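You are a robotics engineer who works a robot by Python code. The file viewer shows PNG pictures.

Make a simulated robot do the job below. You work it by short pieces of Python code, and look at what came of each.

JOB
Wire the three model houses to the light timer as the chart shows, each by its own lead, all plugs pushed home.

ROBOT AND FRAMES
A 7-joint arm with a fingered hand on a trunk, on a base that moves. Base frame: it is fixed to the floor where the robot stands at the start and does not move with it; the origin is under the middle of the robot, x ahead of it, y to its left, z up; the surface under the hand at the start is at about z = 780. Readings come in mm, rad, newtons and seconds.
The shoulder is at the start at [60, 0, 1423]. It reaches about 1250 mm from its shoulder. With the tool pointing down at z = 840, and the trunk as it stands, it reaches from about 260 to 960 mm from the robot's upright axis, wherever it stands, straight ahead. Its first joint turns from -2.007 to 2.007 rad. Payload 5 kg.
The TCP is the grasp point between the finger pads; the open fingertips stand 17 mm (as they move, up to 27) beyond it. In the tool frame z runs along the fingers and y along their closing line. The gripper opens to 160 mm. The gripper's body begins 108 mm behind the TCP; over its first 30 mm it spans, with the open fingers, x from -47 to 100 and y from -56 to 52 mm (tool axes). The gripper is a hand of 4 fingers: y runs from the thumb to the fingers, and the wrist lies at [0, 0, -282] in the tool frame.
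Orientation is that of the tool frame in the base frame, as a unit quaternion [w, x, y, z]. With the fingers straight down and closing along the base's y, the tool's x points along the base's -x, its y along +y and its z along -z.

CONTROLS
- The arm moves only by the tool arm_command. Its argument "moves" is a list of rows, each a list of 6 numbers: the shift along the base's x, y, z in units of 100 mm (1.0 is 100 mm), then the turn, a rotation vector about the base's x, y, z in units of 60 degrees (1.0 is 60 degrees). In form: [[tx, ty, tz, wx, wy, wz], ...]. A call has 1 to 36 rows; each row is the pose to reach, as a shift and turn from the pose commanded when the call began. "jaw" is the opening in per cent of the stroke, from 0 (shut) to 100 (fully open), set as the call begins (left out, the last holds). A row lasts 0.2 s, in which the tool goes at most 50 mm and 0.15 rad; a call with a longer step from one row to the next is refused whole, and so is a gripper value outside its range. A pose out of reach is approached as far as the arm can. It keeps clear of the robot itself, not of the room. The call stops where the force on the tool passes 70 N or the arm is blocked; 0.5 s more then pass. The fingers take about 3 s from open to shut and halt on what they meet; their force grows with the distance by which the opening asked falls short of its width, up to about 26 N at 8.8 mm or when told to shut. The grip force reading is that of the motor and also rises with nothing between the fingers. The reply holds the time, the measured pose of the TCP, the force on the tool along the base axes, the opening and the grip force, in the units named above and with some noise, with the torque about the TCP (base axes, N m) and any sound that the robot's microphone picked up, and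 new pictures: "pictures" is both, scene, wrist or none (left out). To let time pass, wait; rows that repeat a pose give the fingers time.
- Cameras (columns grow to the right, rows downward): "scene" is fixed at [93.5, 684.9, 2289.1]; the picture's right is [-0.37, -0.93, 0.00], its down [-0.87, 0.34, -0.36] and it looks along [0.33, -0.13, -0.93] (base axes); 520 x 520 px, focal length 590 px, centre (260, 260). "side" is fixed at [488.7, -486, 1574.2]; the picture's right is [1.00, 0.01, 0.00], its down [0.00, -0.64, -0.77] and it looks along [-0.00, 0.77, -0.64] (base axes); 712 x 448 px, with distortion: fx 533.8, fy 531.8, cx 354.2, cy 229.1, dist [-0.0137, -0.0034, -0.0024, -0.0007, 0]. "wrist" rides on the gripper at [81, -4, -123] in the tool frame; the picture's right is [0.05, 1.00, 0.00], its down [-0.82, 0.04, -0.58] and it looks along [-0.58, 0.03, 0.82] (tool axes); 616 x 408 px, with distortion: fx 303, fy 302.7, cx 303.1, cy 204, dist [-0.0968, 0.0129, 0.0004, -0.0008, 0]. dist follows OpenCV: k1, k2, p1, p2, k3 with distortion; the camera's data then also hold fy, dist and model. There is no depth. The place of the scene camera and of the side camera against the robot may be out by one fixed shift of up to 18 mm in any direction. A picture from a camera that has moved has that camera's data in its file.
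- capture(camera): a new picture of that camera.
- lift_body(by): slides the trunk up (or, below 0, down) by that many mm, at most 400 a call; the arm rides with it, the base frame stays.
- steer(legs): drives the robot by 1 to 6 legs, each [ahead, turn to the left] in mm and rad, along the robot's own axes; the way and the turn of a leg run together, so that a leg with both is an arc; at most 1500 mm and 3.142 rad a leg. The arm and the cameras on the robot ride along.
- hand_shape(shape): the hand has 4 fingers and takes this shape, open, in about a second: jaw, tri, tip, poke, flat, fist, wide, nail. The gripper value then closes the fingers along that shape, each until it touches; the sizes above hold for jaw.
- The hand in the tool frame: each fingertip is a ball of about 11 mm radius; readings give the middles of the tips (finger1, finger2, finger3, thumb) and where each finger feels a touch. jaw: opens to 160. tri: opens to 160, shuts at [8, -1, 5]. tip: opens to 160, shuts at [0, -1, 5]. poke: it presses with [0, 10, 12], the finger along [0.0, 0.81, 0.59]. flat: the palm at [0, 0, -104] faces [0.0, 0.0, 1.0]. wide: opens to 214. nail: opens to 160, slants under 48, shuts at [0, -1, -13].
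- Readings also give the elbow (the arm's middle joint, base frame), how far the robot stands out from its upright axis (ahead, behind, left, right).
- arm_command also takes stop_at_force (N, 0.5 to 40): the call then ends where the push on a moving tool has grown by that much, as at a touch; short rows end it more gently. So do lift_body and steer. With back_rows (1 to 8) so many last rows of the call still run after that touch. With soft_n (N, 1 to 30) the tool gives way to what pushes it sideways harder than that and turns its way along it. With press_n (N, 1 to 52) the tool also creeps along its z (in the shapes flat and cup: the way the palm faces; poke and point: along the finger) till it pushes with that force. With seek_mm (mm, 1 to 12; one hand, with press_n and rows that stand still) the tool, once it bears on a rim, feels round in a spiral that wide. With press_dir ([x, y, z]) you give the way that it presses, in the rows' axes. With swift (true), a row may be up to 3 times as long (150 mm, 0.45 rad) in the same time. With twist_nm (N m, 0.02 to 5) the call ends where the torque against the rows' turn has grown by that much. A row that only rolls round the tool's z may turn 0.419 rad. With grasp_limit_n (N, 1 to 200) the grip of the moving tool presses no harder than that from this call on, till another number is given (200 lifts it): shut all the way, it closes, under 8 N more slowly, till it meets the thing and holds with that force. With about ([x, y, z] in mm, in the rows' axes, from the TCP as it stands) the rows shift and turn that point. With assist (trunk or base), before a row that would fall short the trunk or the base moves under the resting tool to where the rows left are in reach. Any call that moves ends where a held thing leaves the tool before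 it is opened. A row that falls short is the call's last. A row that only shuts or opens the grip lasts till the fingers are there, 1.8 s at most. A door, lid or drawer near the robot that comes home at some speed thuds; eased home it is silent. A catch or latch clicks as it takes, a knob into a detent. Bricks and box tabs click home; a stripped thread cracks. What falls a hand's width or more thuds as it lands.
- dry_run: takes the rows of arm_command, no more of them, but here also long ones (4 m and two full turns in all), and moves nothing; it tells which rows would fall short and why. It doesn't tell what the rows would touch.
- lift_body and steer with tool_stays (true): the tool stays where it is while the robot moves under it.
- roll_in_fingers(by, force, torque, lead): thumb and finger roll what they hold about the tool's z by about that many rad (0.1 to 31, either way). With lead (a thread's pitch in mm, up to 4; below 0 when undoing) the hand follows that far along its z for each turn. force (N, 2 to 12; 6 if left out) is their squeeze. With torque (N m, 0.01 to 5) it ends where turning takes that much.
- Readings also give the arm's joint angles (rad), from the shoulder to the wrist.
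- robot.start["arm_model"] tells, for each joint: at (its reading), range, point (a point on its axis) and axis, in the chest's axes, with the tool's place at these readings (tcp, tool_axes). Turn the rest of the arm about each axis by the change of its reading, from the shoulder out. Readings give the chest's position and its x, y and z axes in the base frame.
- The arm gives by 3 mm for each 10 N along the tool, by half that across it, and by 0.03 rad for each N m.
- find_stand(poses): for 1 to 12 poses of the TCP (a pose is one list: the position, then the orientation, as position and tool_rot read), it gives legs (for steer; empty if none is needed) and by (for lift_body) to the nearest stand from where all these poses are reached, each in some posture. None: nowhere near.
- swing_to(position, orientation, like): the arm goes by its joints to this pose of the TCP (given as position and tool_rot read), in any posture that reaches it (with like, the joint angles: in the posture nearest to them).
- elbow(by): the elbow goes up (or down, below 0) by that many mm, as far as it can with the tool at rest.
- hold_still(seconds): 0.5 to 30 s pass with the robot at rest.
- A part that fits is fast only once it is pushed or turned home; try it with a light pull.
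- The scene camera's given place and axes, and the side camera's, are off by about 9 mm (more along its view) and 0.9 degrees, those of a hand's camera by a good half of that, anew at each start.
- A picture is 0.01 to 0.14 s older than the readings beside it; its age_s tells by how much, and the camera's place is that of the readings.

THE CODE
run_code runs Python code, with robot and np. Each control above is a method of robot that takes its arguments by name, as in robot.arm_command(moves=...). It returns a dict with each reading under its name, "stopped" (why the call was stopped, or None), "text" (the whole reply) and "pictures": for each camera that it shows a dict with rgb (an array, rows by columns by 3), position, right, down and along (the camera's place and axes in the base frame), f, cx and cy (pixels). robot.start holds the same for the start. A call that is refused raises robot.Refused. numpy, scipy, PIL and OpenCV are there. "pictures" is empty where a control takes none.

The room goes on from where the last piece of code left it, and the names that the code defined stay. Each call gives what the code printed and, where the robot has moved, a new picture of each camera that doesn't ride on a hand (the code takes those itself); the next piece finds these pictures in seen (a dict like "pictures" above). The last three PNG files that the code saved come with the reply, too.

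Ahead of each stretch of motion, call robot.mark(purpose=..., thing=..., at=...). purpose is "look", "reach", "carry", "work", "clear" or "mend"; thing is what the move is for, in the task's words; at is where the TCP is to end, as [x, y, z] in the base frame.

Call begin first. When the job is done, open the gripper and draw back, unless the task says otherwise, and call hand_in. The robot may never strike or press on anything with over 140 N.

Request:
begin()

```text
The code runs in /workdir/runs/start0.
time: 0.0
position: [575.5, -192.8, 1050.5]
tool_rot: [-0.002, 0.0, 1.0, -0.001]
wrist_force: [-0.4, -0.1, 0.0]
torque: [-0.04, -0.01, -0.01]
opening: 160.1
finger_force: 0.1
shape: jaw
fingertips: [[30.3, 90.2, 6.7], [0.3, 89.6, 7.1], [-29.9, 90.2, 7.2], [0.8, -91.2, 3.9]]
joint angles: [0.415, 0.75, 0.07, 2.086, -0.157, 0.312, -1.785]
elbow: [400.7, -151.0, 1758.8]
trunk travel left (down, up): [-778.0, 212.0]
robot x, y, heading: [0.0, -0.6, 0.002]
stands out: [636.0, 310.0, 350.0, 350.0]
chest position: [-1.1, 0.6, 1423.1]
chest axes: [[1.0, -0.0007, 0.0002], [0.0007, 1.0, -0.0004], [-0.0002, 0.0004, 1.0]]
at 0 s; pictures: scene, side
```

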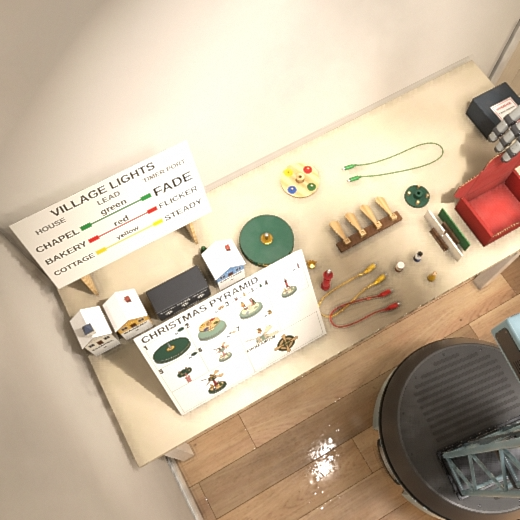

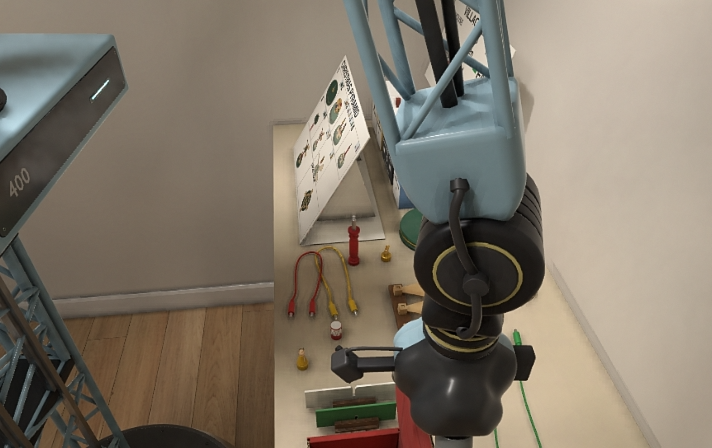

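```python
import cv2, pickle
from PIL import Image
print(robot.start.keys())
print(robot.start['arm_model'])
for k,p in robot.start['pictures'].items():
    print(k,{a:b for a,b in p.items() if a!='rgb'})
def grab(cam):
    r=robot.capture(camera=cam); return r['pictures'][cam]
def avg(cam,n=6):
    ps=[grab(cam) for i in range(n)]
    p=dict(ps[0]); p['rgb']=np.mean([q['rgb'].astype(float) for q in ps],0).round().astype(np.uint8); return p
def show(p,name,box=None,s=2):
    im=p['rgb'] if isinstance(p,dict) else p
    if box: im=im[box[1]:box[3],box[0]:box[2]]
    Image.fromarray(cv2.resize(im,None,fx=s,fy=s,interpolation=cv2.INTER_CUBIC)).save(name+'.png')
S0=avg('scene'); D0=avg('side'); W0=grab('wrist')
print({a:b for a,b in W0.items() if a!='rgb'})
show(S0,'a',(0,130,330,430),4); show(S0,'b',(270,100,520,350),4); show(W0,'c')
```

```text
dict_keys(['stopped', 'text', 'time', 'position', 'tool_rot', 'wrist_force', 'torque', 'opening', 'finger_force', 'shape', 'fingertips', 'joint angles', 'elbow', 'trunk travel left (down, up)', 'robot x, y, heading', 'stands out', 'chest position', 'chest axes', 'pictures', 'arm_model'])
{'at': [0.41591, 0.75119, 0.06964, 2.08567, -0.15708, 0.31294, -1.786], 'range': [[-1.95477, 1.95477], [-0.31416, 2.70526], [-2.56563, 2.56563], [0.03491, 2.56563], [-2.86234, 2.86234], [-2.00713, 2.00713], [-3.00197, 3.00197]], 'point': [[60.3, -0.5, -99.9], [60.3, -0.5, 0.1], [153.8, -41.9, 109.5], [402.1, -148.3, 335.3], [484.2, -173.2, 207.8], [577.3, -193.5, -90.7], [577.0, -193.4, -160.7]], 'axis': [[-0.0002, 0.0004, -1.0], [0.404, 0.9147, 0.0003], [0.6245, -0.2761, 0.7306], [0.3566, 0.933, 0.0478], [0.2972, -0.0648, -0.9526], [0.2136, 0.9769, 0.0002], [-0.0039, 0.001, -1.0]], 'slides': [False, False, False, False, False, False, False], 'tcp':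 [576.2, -193.2, -372.4], 'tool_axes': [[-1.0, 0.0001, 0.0039], [0.0001, 1.0, 0.001], [-0.0039, 0.001, -1.0]]}
scene {'position': array([  93.5,  684.9, 2289.1]), 'right': array([-0.3694, -0.9293,  0.    ]), 'down': array([-0.8678,  0.3449, -0.3576]), 'along': array([ 0.3323, -0.1321, -0.9339]), 'f': 590.3, 'cx': 260.0, 'cy': 260.0, 'age_s': 0.095}
wrist {'position': array([ 493.4, -196.8, 1175.5]), 'right': array([-0.0523,  0.9986,  0.0012]), 'down': array([0.8169, 0.0421, 0.5752]), 'along': array([ 0.5744,  0.0311, -0.818 ]), 'f': 303.0, 'cx': 303.1, 'cy': 204.0, 'fy': 302.7, 'dist': array([-0.0968,  0.0129,  0.0004, -0.0008,  0.    ]), 'model': 'radial', 'age_s': 0.093}
side {'position': array([ 488.7, -486. , 1574.2]), 'right': array([1.    , 0.0064, 0.    ]), 'down': array([ 0.0041, -0.637 , -0.7709]), 'along': array([-0.0049,  0.7709, -0.637 ]), 'f': 533.8, 'cx': 354.2, 'cy': 229.1, 'fy': 531.8, 'dist': array([-0.0137, -0.0034, -0.0024, -0.0007,  0.    ]), 'model': 'radial', 'age_s': 0.089}
{'position': array([ 493.4, -196.8, 1175.5]), 'right': array([-0.0523,  0.9986,  0.0012]), 'down': array([0.8169, 0.0421, 0.5752]), 'along': array([ 0.5744,  0.0311, -0.818 ]), 'f': 303.0, 'cx': 303.1, 'cy': 204.0, 'fy': 302.7, 'dist': array([-0.0968,  0.0129,  0.0004, -0.0008,  0.    ]), 'model': 'radial', 'age_s': 0.093}
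at 0 s; pictures: a.png, b.png, c.png
```

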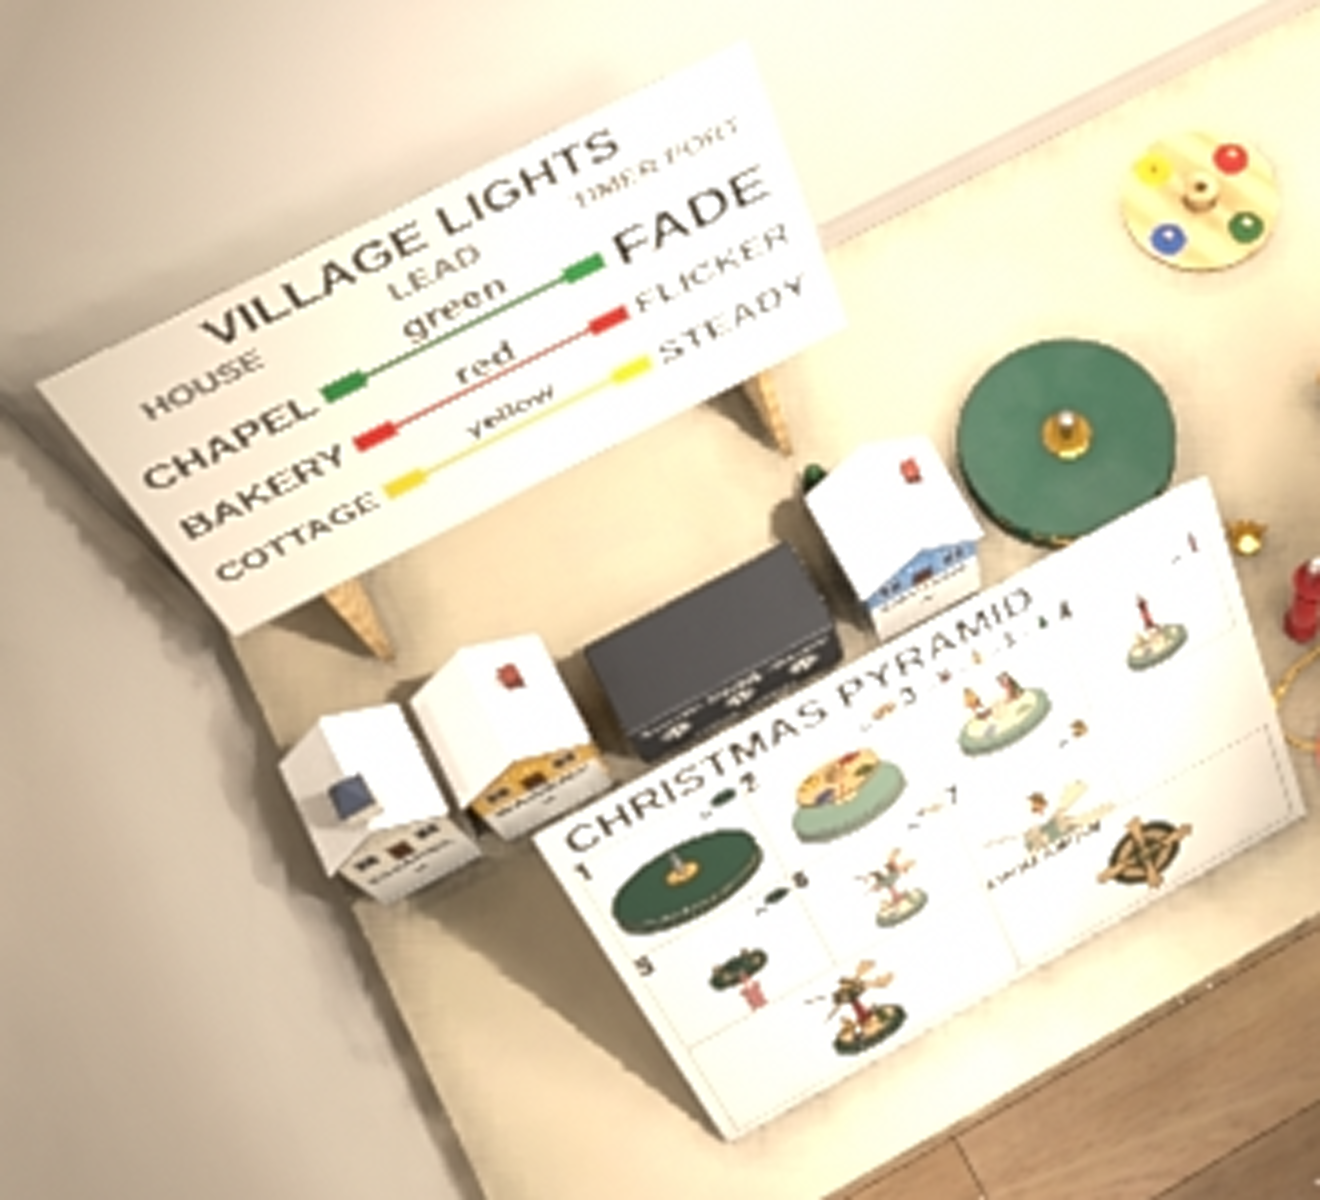

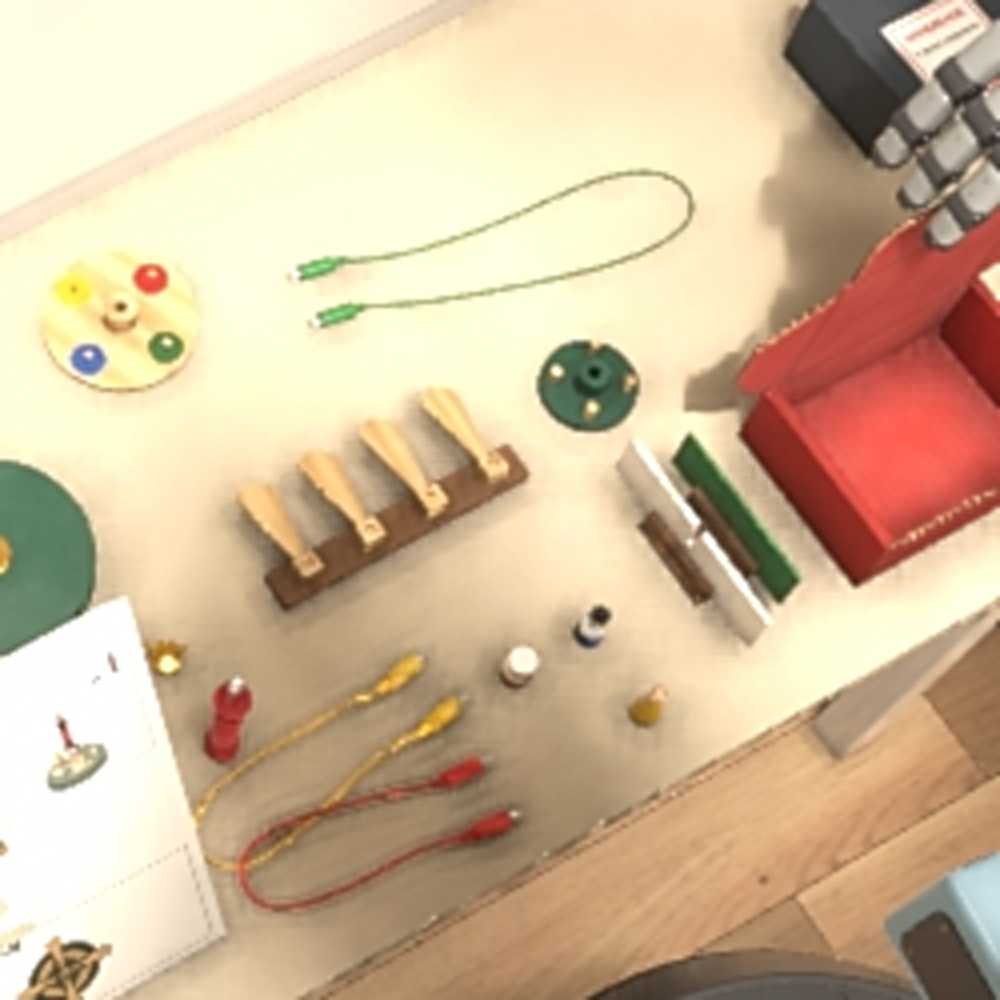

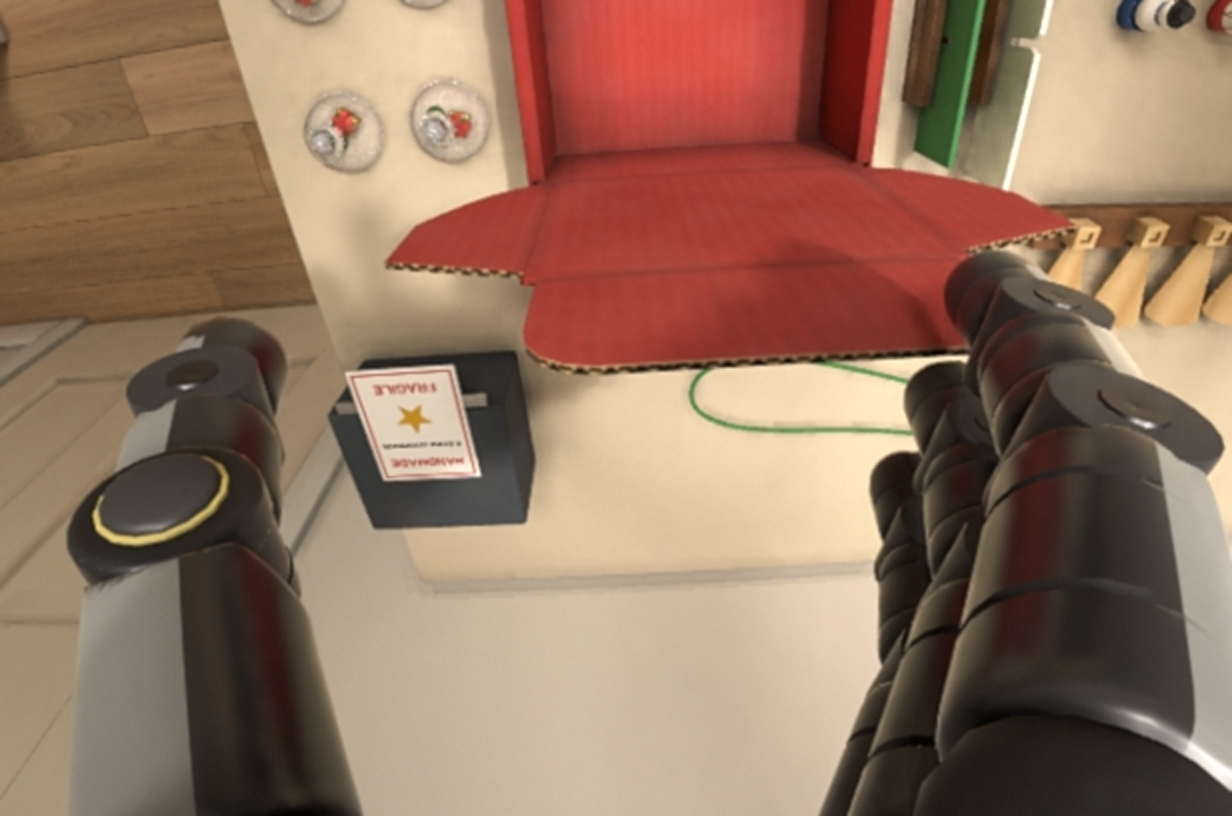

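```python
def ray(p,u,v):
    fy=p.get('fy',p['f'])
    if 'dist' in p:
        K=np.array([[p['f'],0,p['cx']],[0,fy,p['cy']],[0,0,1]])
        x,y=cv2.undistortPointsIter(np.array([[[u,v]]],float),K,np.array(p['dist'],float),None,None,(cv2.TERM_CRITERIA_COUNT|cv2.TERM_CRITERIA_EPS,50,1e-9))[0,0]
    else: x,y=(u-p['cx'])/p['f'],(v-p['cy'])/fy
    d=x*p['right']+y*p['down']+p['along']; return p['position'],d/np.linalg.norm(d)
def onz(p,u,v,z=780):
    o,d=ray(p,u,v); return o+d*(z-o[2])/d[2]
def onplane(p,u,v,p0,n):
    o,d=ray(p,u,v); return o+d*((np.array(p0)-o)@n)/(d@n)
def proj(p,X):
    X=np.array(X,float)-p['position']; x=X@p['right']/(X@p['along']); y=X@p['down']/(X@p['along'])
    if 'dist' in p:
        k1,k2,p1,p2,k3=p['dist']; r=x*x+y*y; f=1+k1*r+k2*r*r+k3*r**3
        x,y=x*f+2*p1*x*y+p2*(r+2*x*x),y*f+p1*(r+2*y*y)+2*p2*x*y
    return np.array([p['f']*x+p['cx'],p.get('fy',p['f'])*y+p['cy']])
def tri(*obs):
    A=np.zeros((3,3));b=np.zeros(3);rs=[]
    for p,u,v in obs:
        o,d=ray(p,u,v);M=np.eye(3)-np.outer(d,d);A+=M;b+=M@o;rs.append((o,M))
    X=np.linalg.solve(A,b); return X,[round(float(np.linalg.norm(M@(X-o))),1) for o,M in rs]
np.set_printoptions(precision=1,suppress=True)
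def a(u,v): return (u/4,130+v/4)
def b(u,v): return (270+u/4,100+v/4)
for n,uv in dict(chapL=a(380,902),chapR=a(482,858),bakL=a(508,842),timL=a(640,765),timR=a(843,675),cotL=a(880,640),cotR=a(982,590),cardL=a(728,1140),cardR=a(1305,815),legL=a(388,660),legR=a(788,455),tabFL=(138,467),tabBR=(472,58),
   g1=b(320,268),g2=b(335,315),gl=b(692,205),y1=b(400,675),y2=b(437,718),r1=b(460,772),r2=b(493,825),col=b(222,750),disc=a(1066,445)).items():
    print(n,onz(S0,*uv))
print('card TL',tri((S0,*a(533,833)),(D0,345,57)))
print('card TR',tri((S0,*a(1208,477)),(D0,370,137)))
print('card BR',tri((S0,*a(1305,815)),(D0,299,244)))
print('card BL',tri((S0,*a(728,1140)),(D0,293,150)))
show(D0,'a',(260,0,540,260),4); show(D0,'b',(260,200,560,448),4); show(S0,'c',(60,230,260,370),7)
```

```text
chapL [542.6 964.1 780. ]
chapR [546.  894.6 780. ]
bakL [549.9 875.8 780. ]
timL [567.3 779.9 780. ]
timR [576.1 634.6 780. ]
cotL [590.  603.1 780. ]
cotR [597.8 526.6 780. ]
cardL [318.5 804.2 780. ]
cardR [374.8 386.8 780. ]
legL [698.4 913.9 780. ]
legR [739.6 615.6 780. ]
tabFL [242.1 942.6 780. ]
tabBR [1017.  -400.9  780. ]
g1 [803.2 120.6 780. ]
g2 [764.  126.8 780. ]
gl [ 750.1 -156.1  780. ]
y1 [496.2 202.6 780. ]
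y2 [458.9 192.7 780. ]
r1 [418.7 195.1 780. ]
r2 [377.3 190.9 780. ]
col [491.8 337.  780. ]
disc [675.5 434.2 780. ]
card TL (array([ 461.7,  826.4, 1054.9]), [4.7, 4.7])
card TR (array([ 516.2,  413.9, 1061.2]), [3.2, 3.2])
card BR (array([366.1, 391.4, 807.4]), [3.6, 3.6])
card BL (array([312.9, 802.1, 797. ]), [3.1, 3.1])
at 0 s; pictures: a.png, b.png, c.png
```

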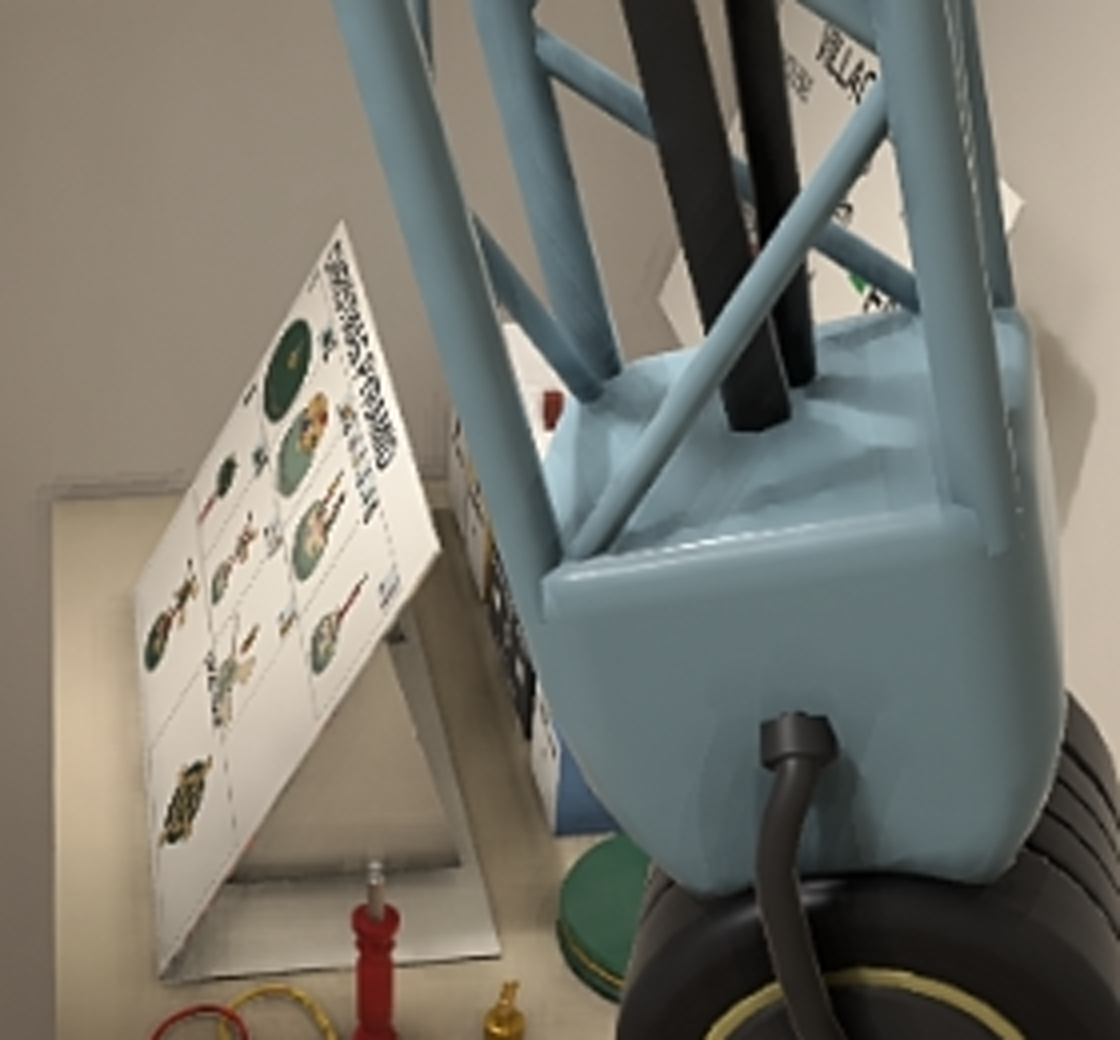

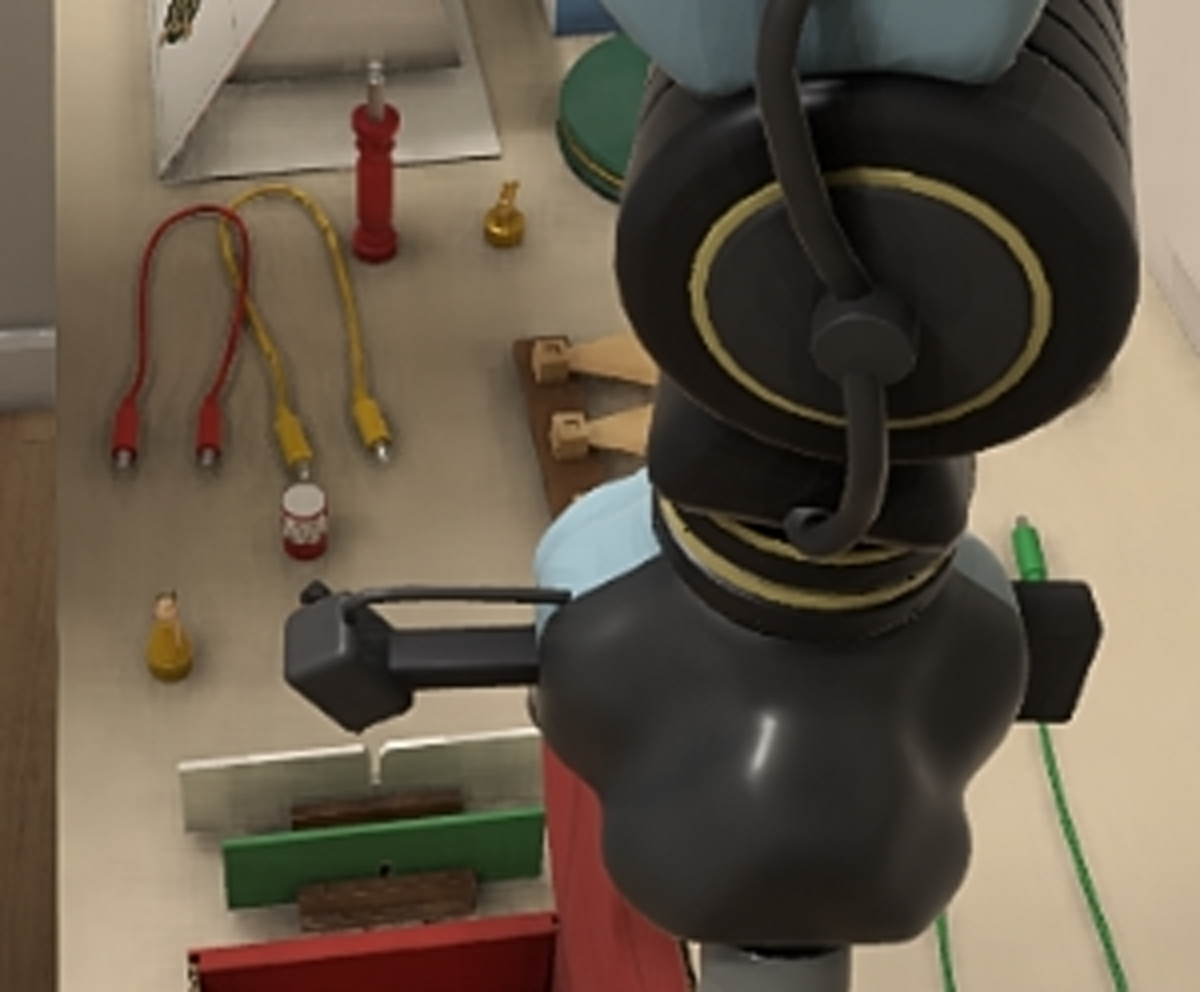

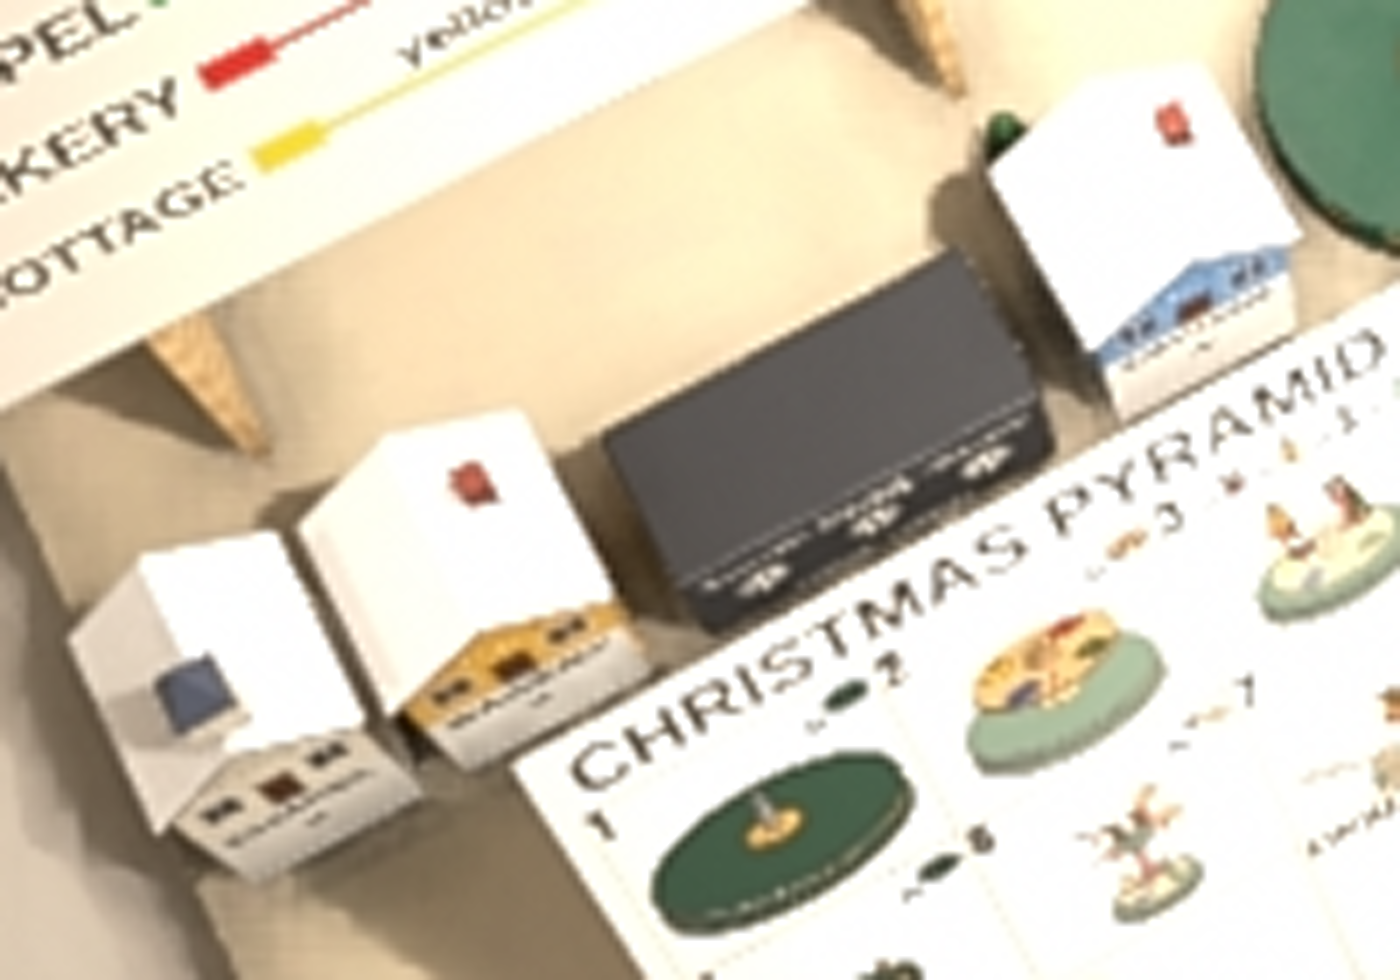

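```python
from scipy.spatial.transform import Rotation as Rot, Slerp
print('chart BL',tri((S0,*a(235,637)),(D0,260+658/4,298/4)))
print('chart TR',tri((S0,*a(748,43)),(D0,260+1025/4,200/4)))
print('table FL',tri((S0,138,467),(D0,260+54/4,500/4)))
print('cot R',tri((S0,*a(982,590)),(D0,260+556/4,833/4)))
for n,(s,d) in dict(r2=(b(493,825),(125,430)),r1=(b(460,772),(209,428)),y2=(b(437,718),(292,440)),y1=(b(400,675),(372,424)),g1=(b(320,268),(1028,550))).items():
    print(n,tri((S0,*s),(D0,260+d[0]/4,200+d[1]/4)), onz(D0,260+d[0]/4,200+d[1]/4,786))
for uv in [(172,458),(185,485),(203,519),(178,480),(197,519)]: print('wall',onz(S0,*uv,0),onz(S0,*uv,80))
for uv in [(274,125),(274,300),(274,440),(370,123)]: print('tab',onz(D0,*uv))
show(S0,'a',(0,200,260,520),4); show(D0,'b',(0,100,400,448),3)
```

```text
chart BL (array([679.8, 969.8, 945.7]), [0.1, 0.1])
chart TR (array([ 809.6,  572.3, 1170.7]), [1.7, 1.7])
table FL (array([239.6, 939.1, 799.7]), [0.7, 0.7])
cot R (array([589.9, 528.8, 801.3]), [0.8, 0.8])
r2 (array([367.9, 200.8, 812.8]), [3.4, 3.4]) [360.3 223.7 786. ]
r1 (array([408.1, 204.3, 811. ]), [4.0, 4.0]) [401.5 225.4 786. ]
y2 (array([448.1, 200.7, 806.9]), [4.4, 4.4]) [442.7 217.7 786. ]
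y1 (array([485.4, 210.7, 807.1]), [3.5, 3.5]) [481.8 228.5 786. ]
g1 (array([783.6, 132.6, 811. ]), [4.6, 4.6]) [788.2 150.9 786. ]
wall [302.7 950.2   0. ] [295.3 940.9  80. ]
wall [197.2 936.1   0. ] [193.5 927.3  80. ]
wall [ 66.7 913.6   0. ] [ 67.6 905.6  80. ]
wall [222.6 954.2   0. ] [218.1 944.8  80. ]
wall [ 74.5 933.4   0. ] [ 75.2 924.7  80. ]
tab [234.1 975.  780. ]
tab [322.6 249.1 780. ]
tab [359.2 -52.1 780. ]
tab [528.  989.7 780. ]
at 0 s; pictures: a.png, b.png
```

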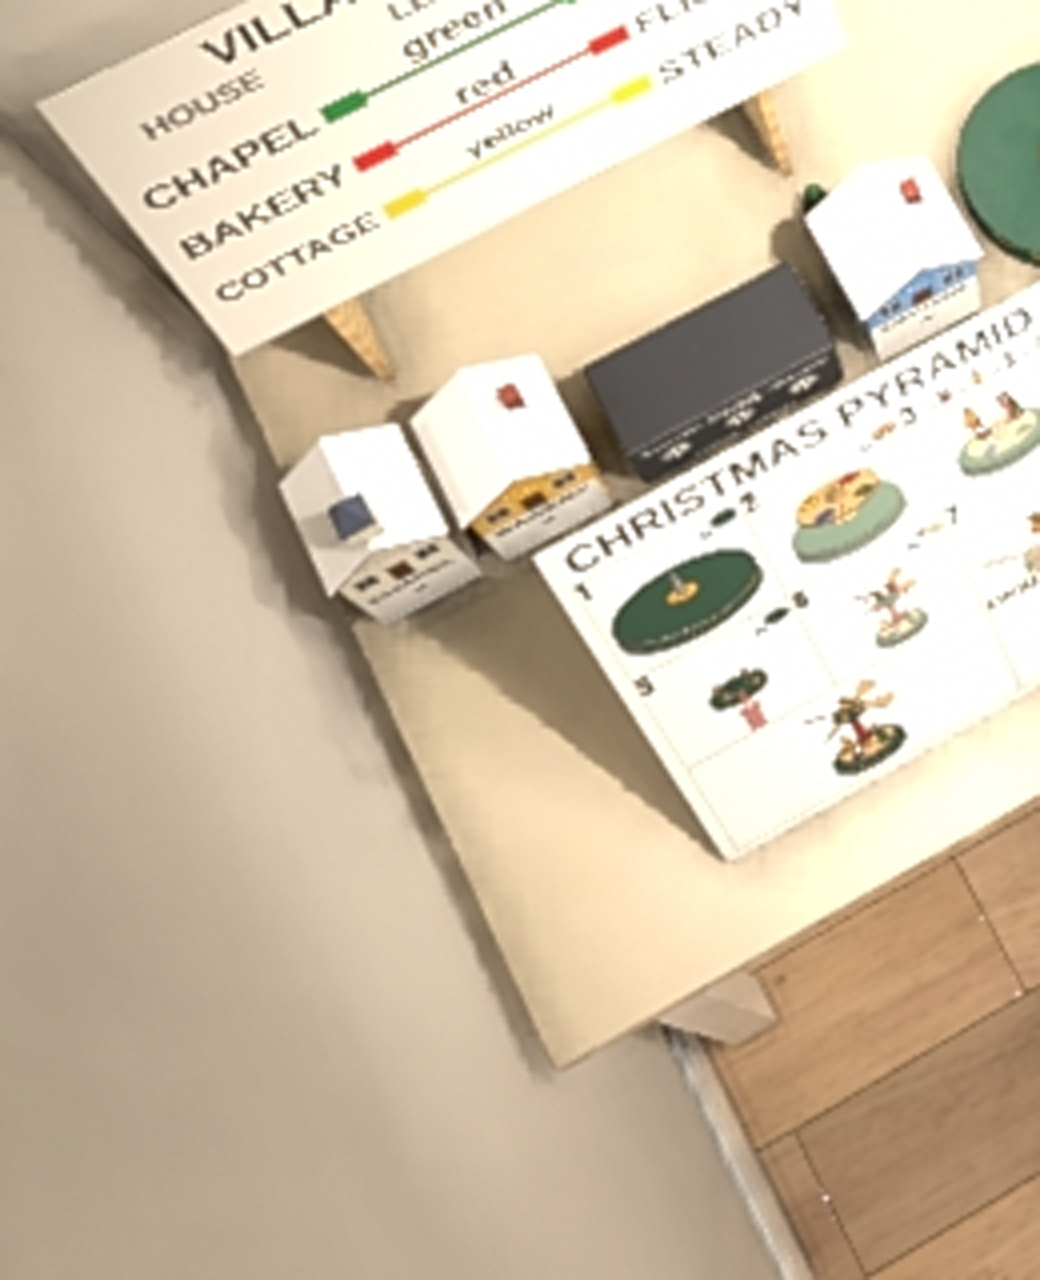

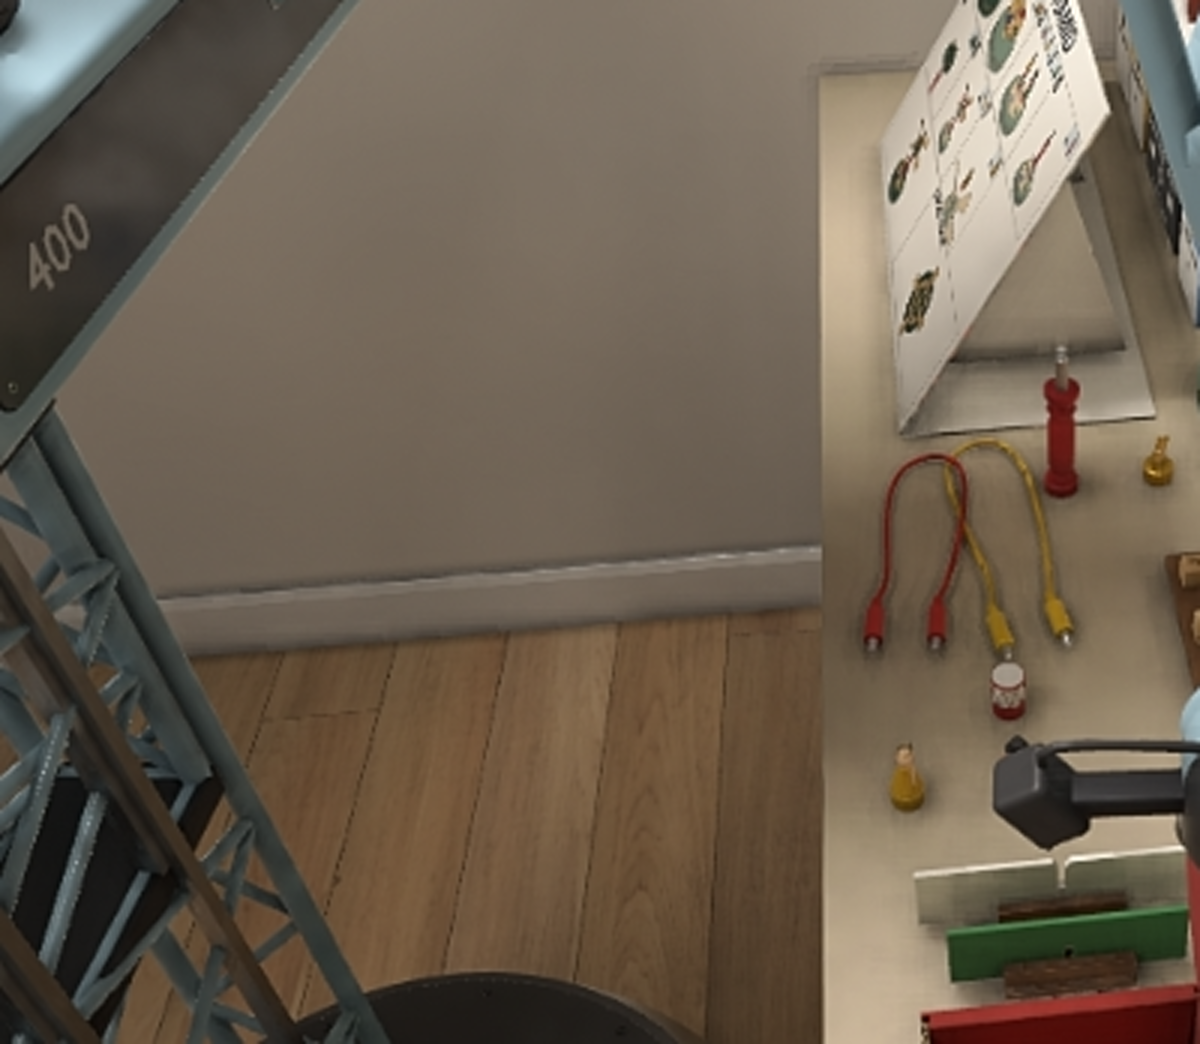

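```python
def Rq(q): return Rot.from_quat([q[1],q[2],q[3],q[0]])
ST={'r':robot.start}
def upd(r):
    ST['r']=r; return r
def cur(): return np.array(ST['r']['position'],float), Rq(ST['r']['tool_rot'])
def rep(r):
    print('t',r['time'],'pos',r['position'],'F',r['wrist_force'],'T',r['torque'],'open',r['opening'],'ff',r['finger_force'],'stop',r['stopped'])
def path(wps,step=40,rstep=0.12,start=None,ease=True,smooth=0):
    # waypoints (pos,rot) -> dense absolute poses
    p,R=start or cur(); P=[p];Rs=[R]
    for q,Q in wps: P.append(np.array(q,float)); Rs.append(Q if Q is not None else Rs[-1])
    c=[0]
    for i in range(1,len(P)): c.append(c[-1]+max(np.linalg.norm(P[i]-P[i-1])/step,(Rs[i]*Rs[i-1].inv()).magnitude()/rstep,1e-3))
    n=int(np.ceil(c[-1]-1e-6)); 
    if ease and n>=3:
        w=np.array([0.55]+[1]*(n-1)+[0.45]); s=np.cumsum(w)/w.sum()*c[-1]
    else: s=np.arange(1,n+1)/n*c[-1]
    s=np.minimum(s,c[-1]); sl=Slerp(c,Rot.concatenate(Rs)); P=np.array(P)
    return [(np.array([np.interp(t,c,P[:,k]) for k in range(3)]),sl(t)) for t in s]
def rows_of(ps,start=None):
    p,R=start or cur()
    return [list(map(float,np.r_[(q-p)/100,(Q*R.inv()).as_rotvec()/(np.pi/3)])) for q,Q in ps]
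LOG=[]
def go(wps,step=40,rstep=0.12,hold=0,ease=True,**kw):
    ps=path(wps,step,rstep,ease=ease); ps+= [ps[-1]]*hold
    r=upd(robot.arm_command(moves=rows_of(ps),**kw)); rep(r); LOG.append(r); return r
Rdown=Rot.from_matrix(np.diag([-1,1,-1.]))
def Rz(d): return Rot.from_euler('z',d,degrees=True)
def Rx(d): return Rot.from_euler('x',d,degrees=True)
def Ry(d): return Rot.from_euler('y',d,degrees=True)
PIC={}
def wpic(name,n=4):
    p=avg('wrist',n); r=robot.capture(camera='wrist'); p['tcp']=np.array(r['position']) if 'position' in r else cur()[0]; p['R']=Rq(r['tool_rot']) if 'tool_rot' in r else cur()[1]; PIC[name]=p; return p
robot.mark(purpose='look',thing='leads and timer ports',at=[520,230,1080])
r=upd(robot.hand_shape(shape='nail')); print(r['text'])
r=go([([560,-60,1085],None),([520,230,1080],Rz(7)*Rdown)],jaw=16); print(r['text'])
show(wpic('L1'),'a')
```

```text
time: 0.9
position: [575.8, -193.2, 1050.2]
tool_rot: [-0.002, 0.0, 1.0, -0.001]
wrist_force: [0.1, -0.1, -0.9]
torque: [0.05, 0.01, 0.0]
opening: 160.1
finger_force: 0.1
shape: nail
fingertips: [[29.7, 123.1, -14.2], [0.3, 89.6, 7.1], [-29.9, 123.7, -14.1], [0.3, -93.3, 4.1]]
joint angles: [0.415, 0.75, 0.07, 2.086, -0.157, 0.312, -1.785]
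elbow: [400.7, -151.0, 1758.8]
trunk travel left (down, up): [-778.0, 212.0]
robot x, y, heading: [0.0, -0.6, 0.002]
stands out: [636.0, 310.0, 350.0, 350.0]
chest position: [-0.7, 0.1, 1423.1]
chest axes: [[1.0, -0.0007, -0.0001], [0.0007, 1.0, 0.0], [0.0001, 0.0, 1.0]]
t 3.8 pos [520.6, 230.1, 1080.8] F [0.0, -0.3, 0.2] T [0.03, 0.0, -0.03] open 27.5 ff 0.9 stop None
time: 3.8
position: [520.6, 230.1, 1080.8]
tool_rot: [-0.002, -0.06, 0.998, 0.001]
wrist_force: [0.0, -0.3, 0.2]
torque: [0.03, 0.0, -0.03]
opening: 27.5
finger_force: 0.9
shape: nail
fingertips: [[29.2, 124.6, -13.3], [-0.5, 21.8, -12.4], [-30.7, 123.5, -14.4], [0.3, -26.5, -13.8]]
joint angles: [-0.447, 0.658, 0.017, 2.187, -0.023, 0.298, -1.21]
elbow: [363.9, 147.5, 1790.7]
joints allow a turn about the tool's z of: [5.411, -2.793]
trunk travel left (down, up): [-778.0, 212.0]
robot x, y, heading: [0.0, -0.6, 0.002]
stands out: [587.0, 310.0, 372.0, 350.0]
chest position: [0.3, 0.2, 1422.3]
chest axes: [[1.0, -0.0008, -0.0003], [0.0008, 1.0, 0.0003], [0.0003, -0.0003, 1.0]]
at 4 s; pictures: scene, side, a.png
```

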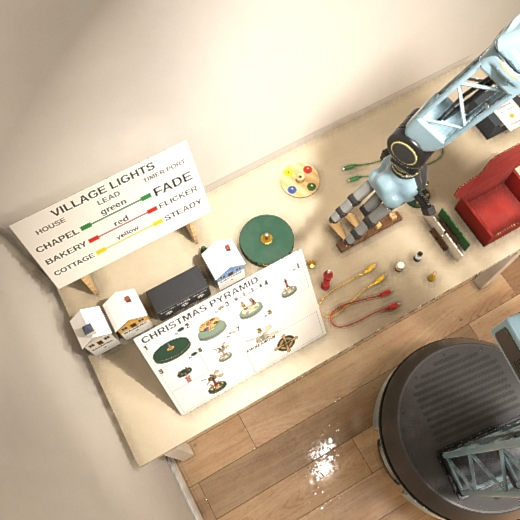

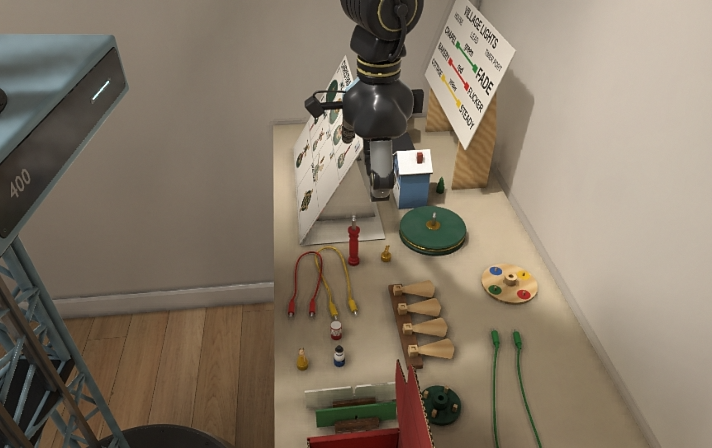

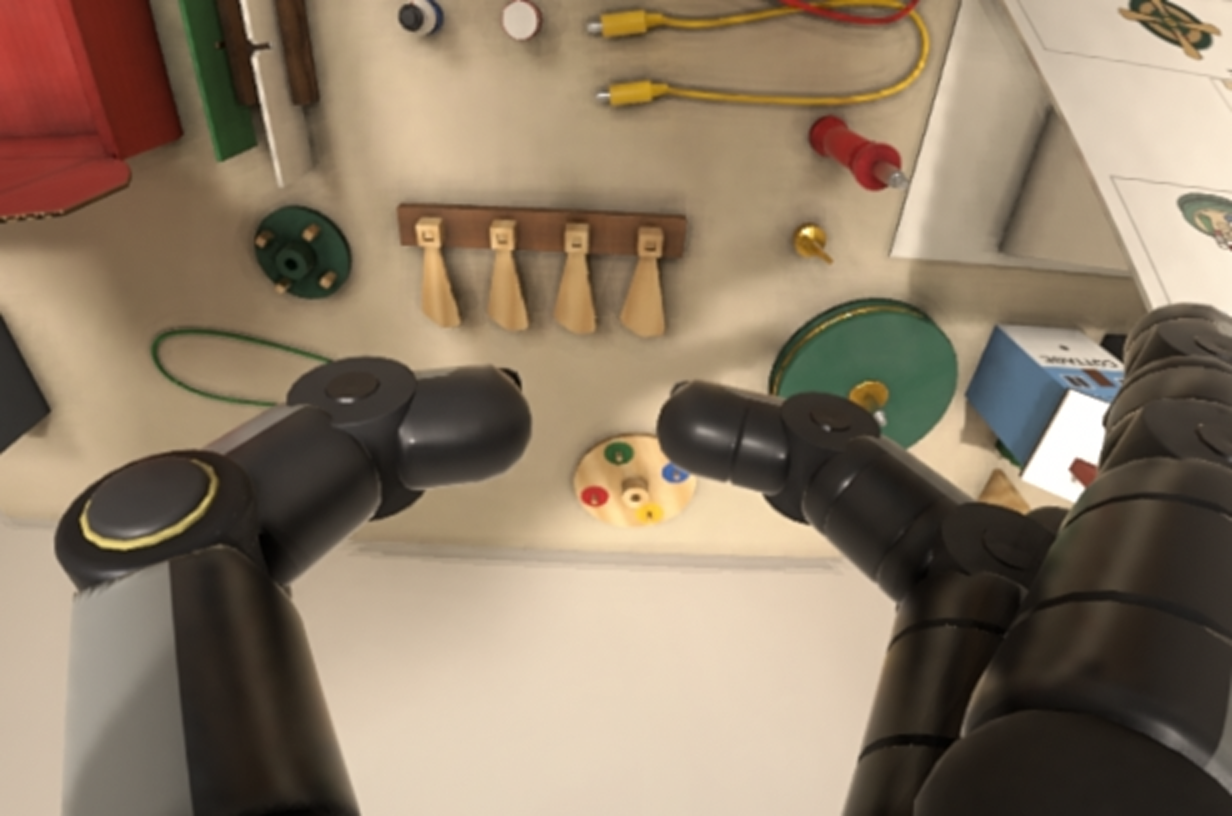

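```python
D1=avg('side'); S1=avg('scene')
show(PIC['L1'],'a',(270,0,400,70),10)
robot.mark(purpose='look',thing='timer ports',at=[585,610,1095])
r=go([([575,380,1105],None),([585,610,1095],Rz(7)*Rdown)])
show(wpic('L2'),'b'); D2=avg('side'); S2=avg('scene'); show(D1,'c',(280,0,540,260),4)
```

```text
t 6.5 pos [583.3, 609.8, 1094.6] F [0.0, 0.4, 0.1] T [0.02, 0.01, 0.0] open 26.0 ff 0.0 stop None
at 6 s; pictures: scene, side, a.png, b.png, c.png
```

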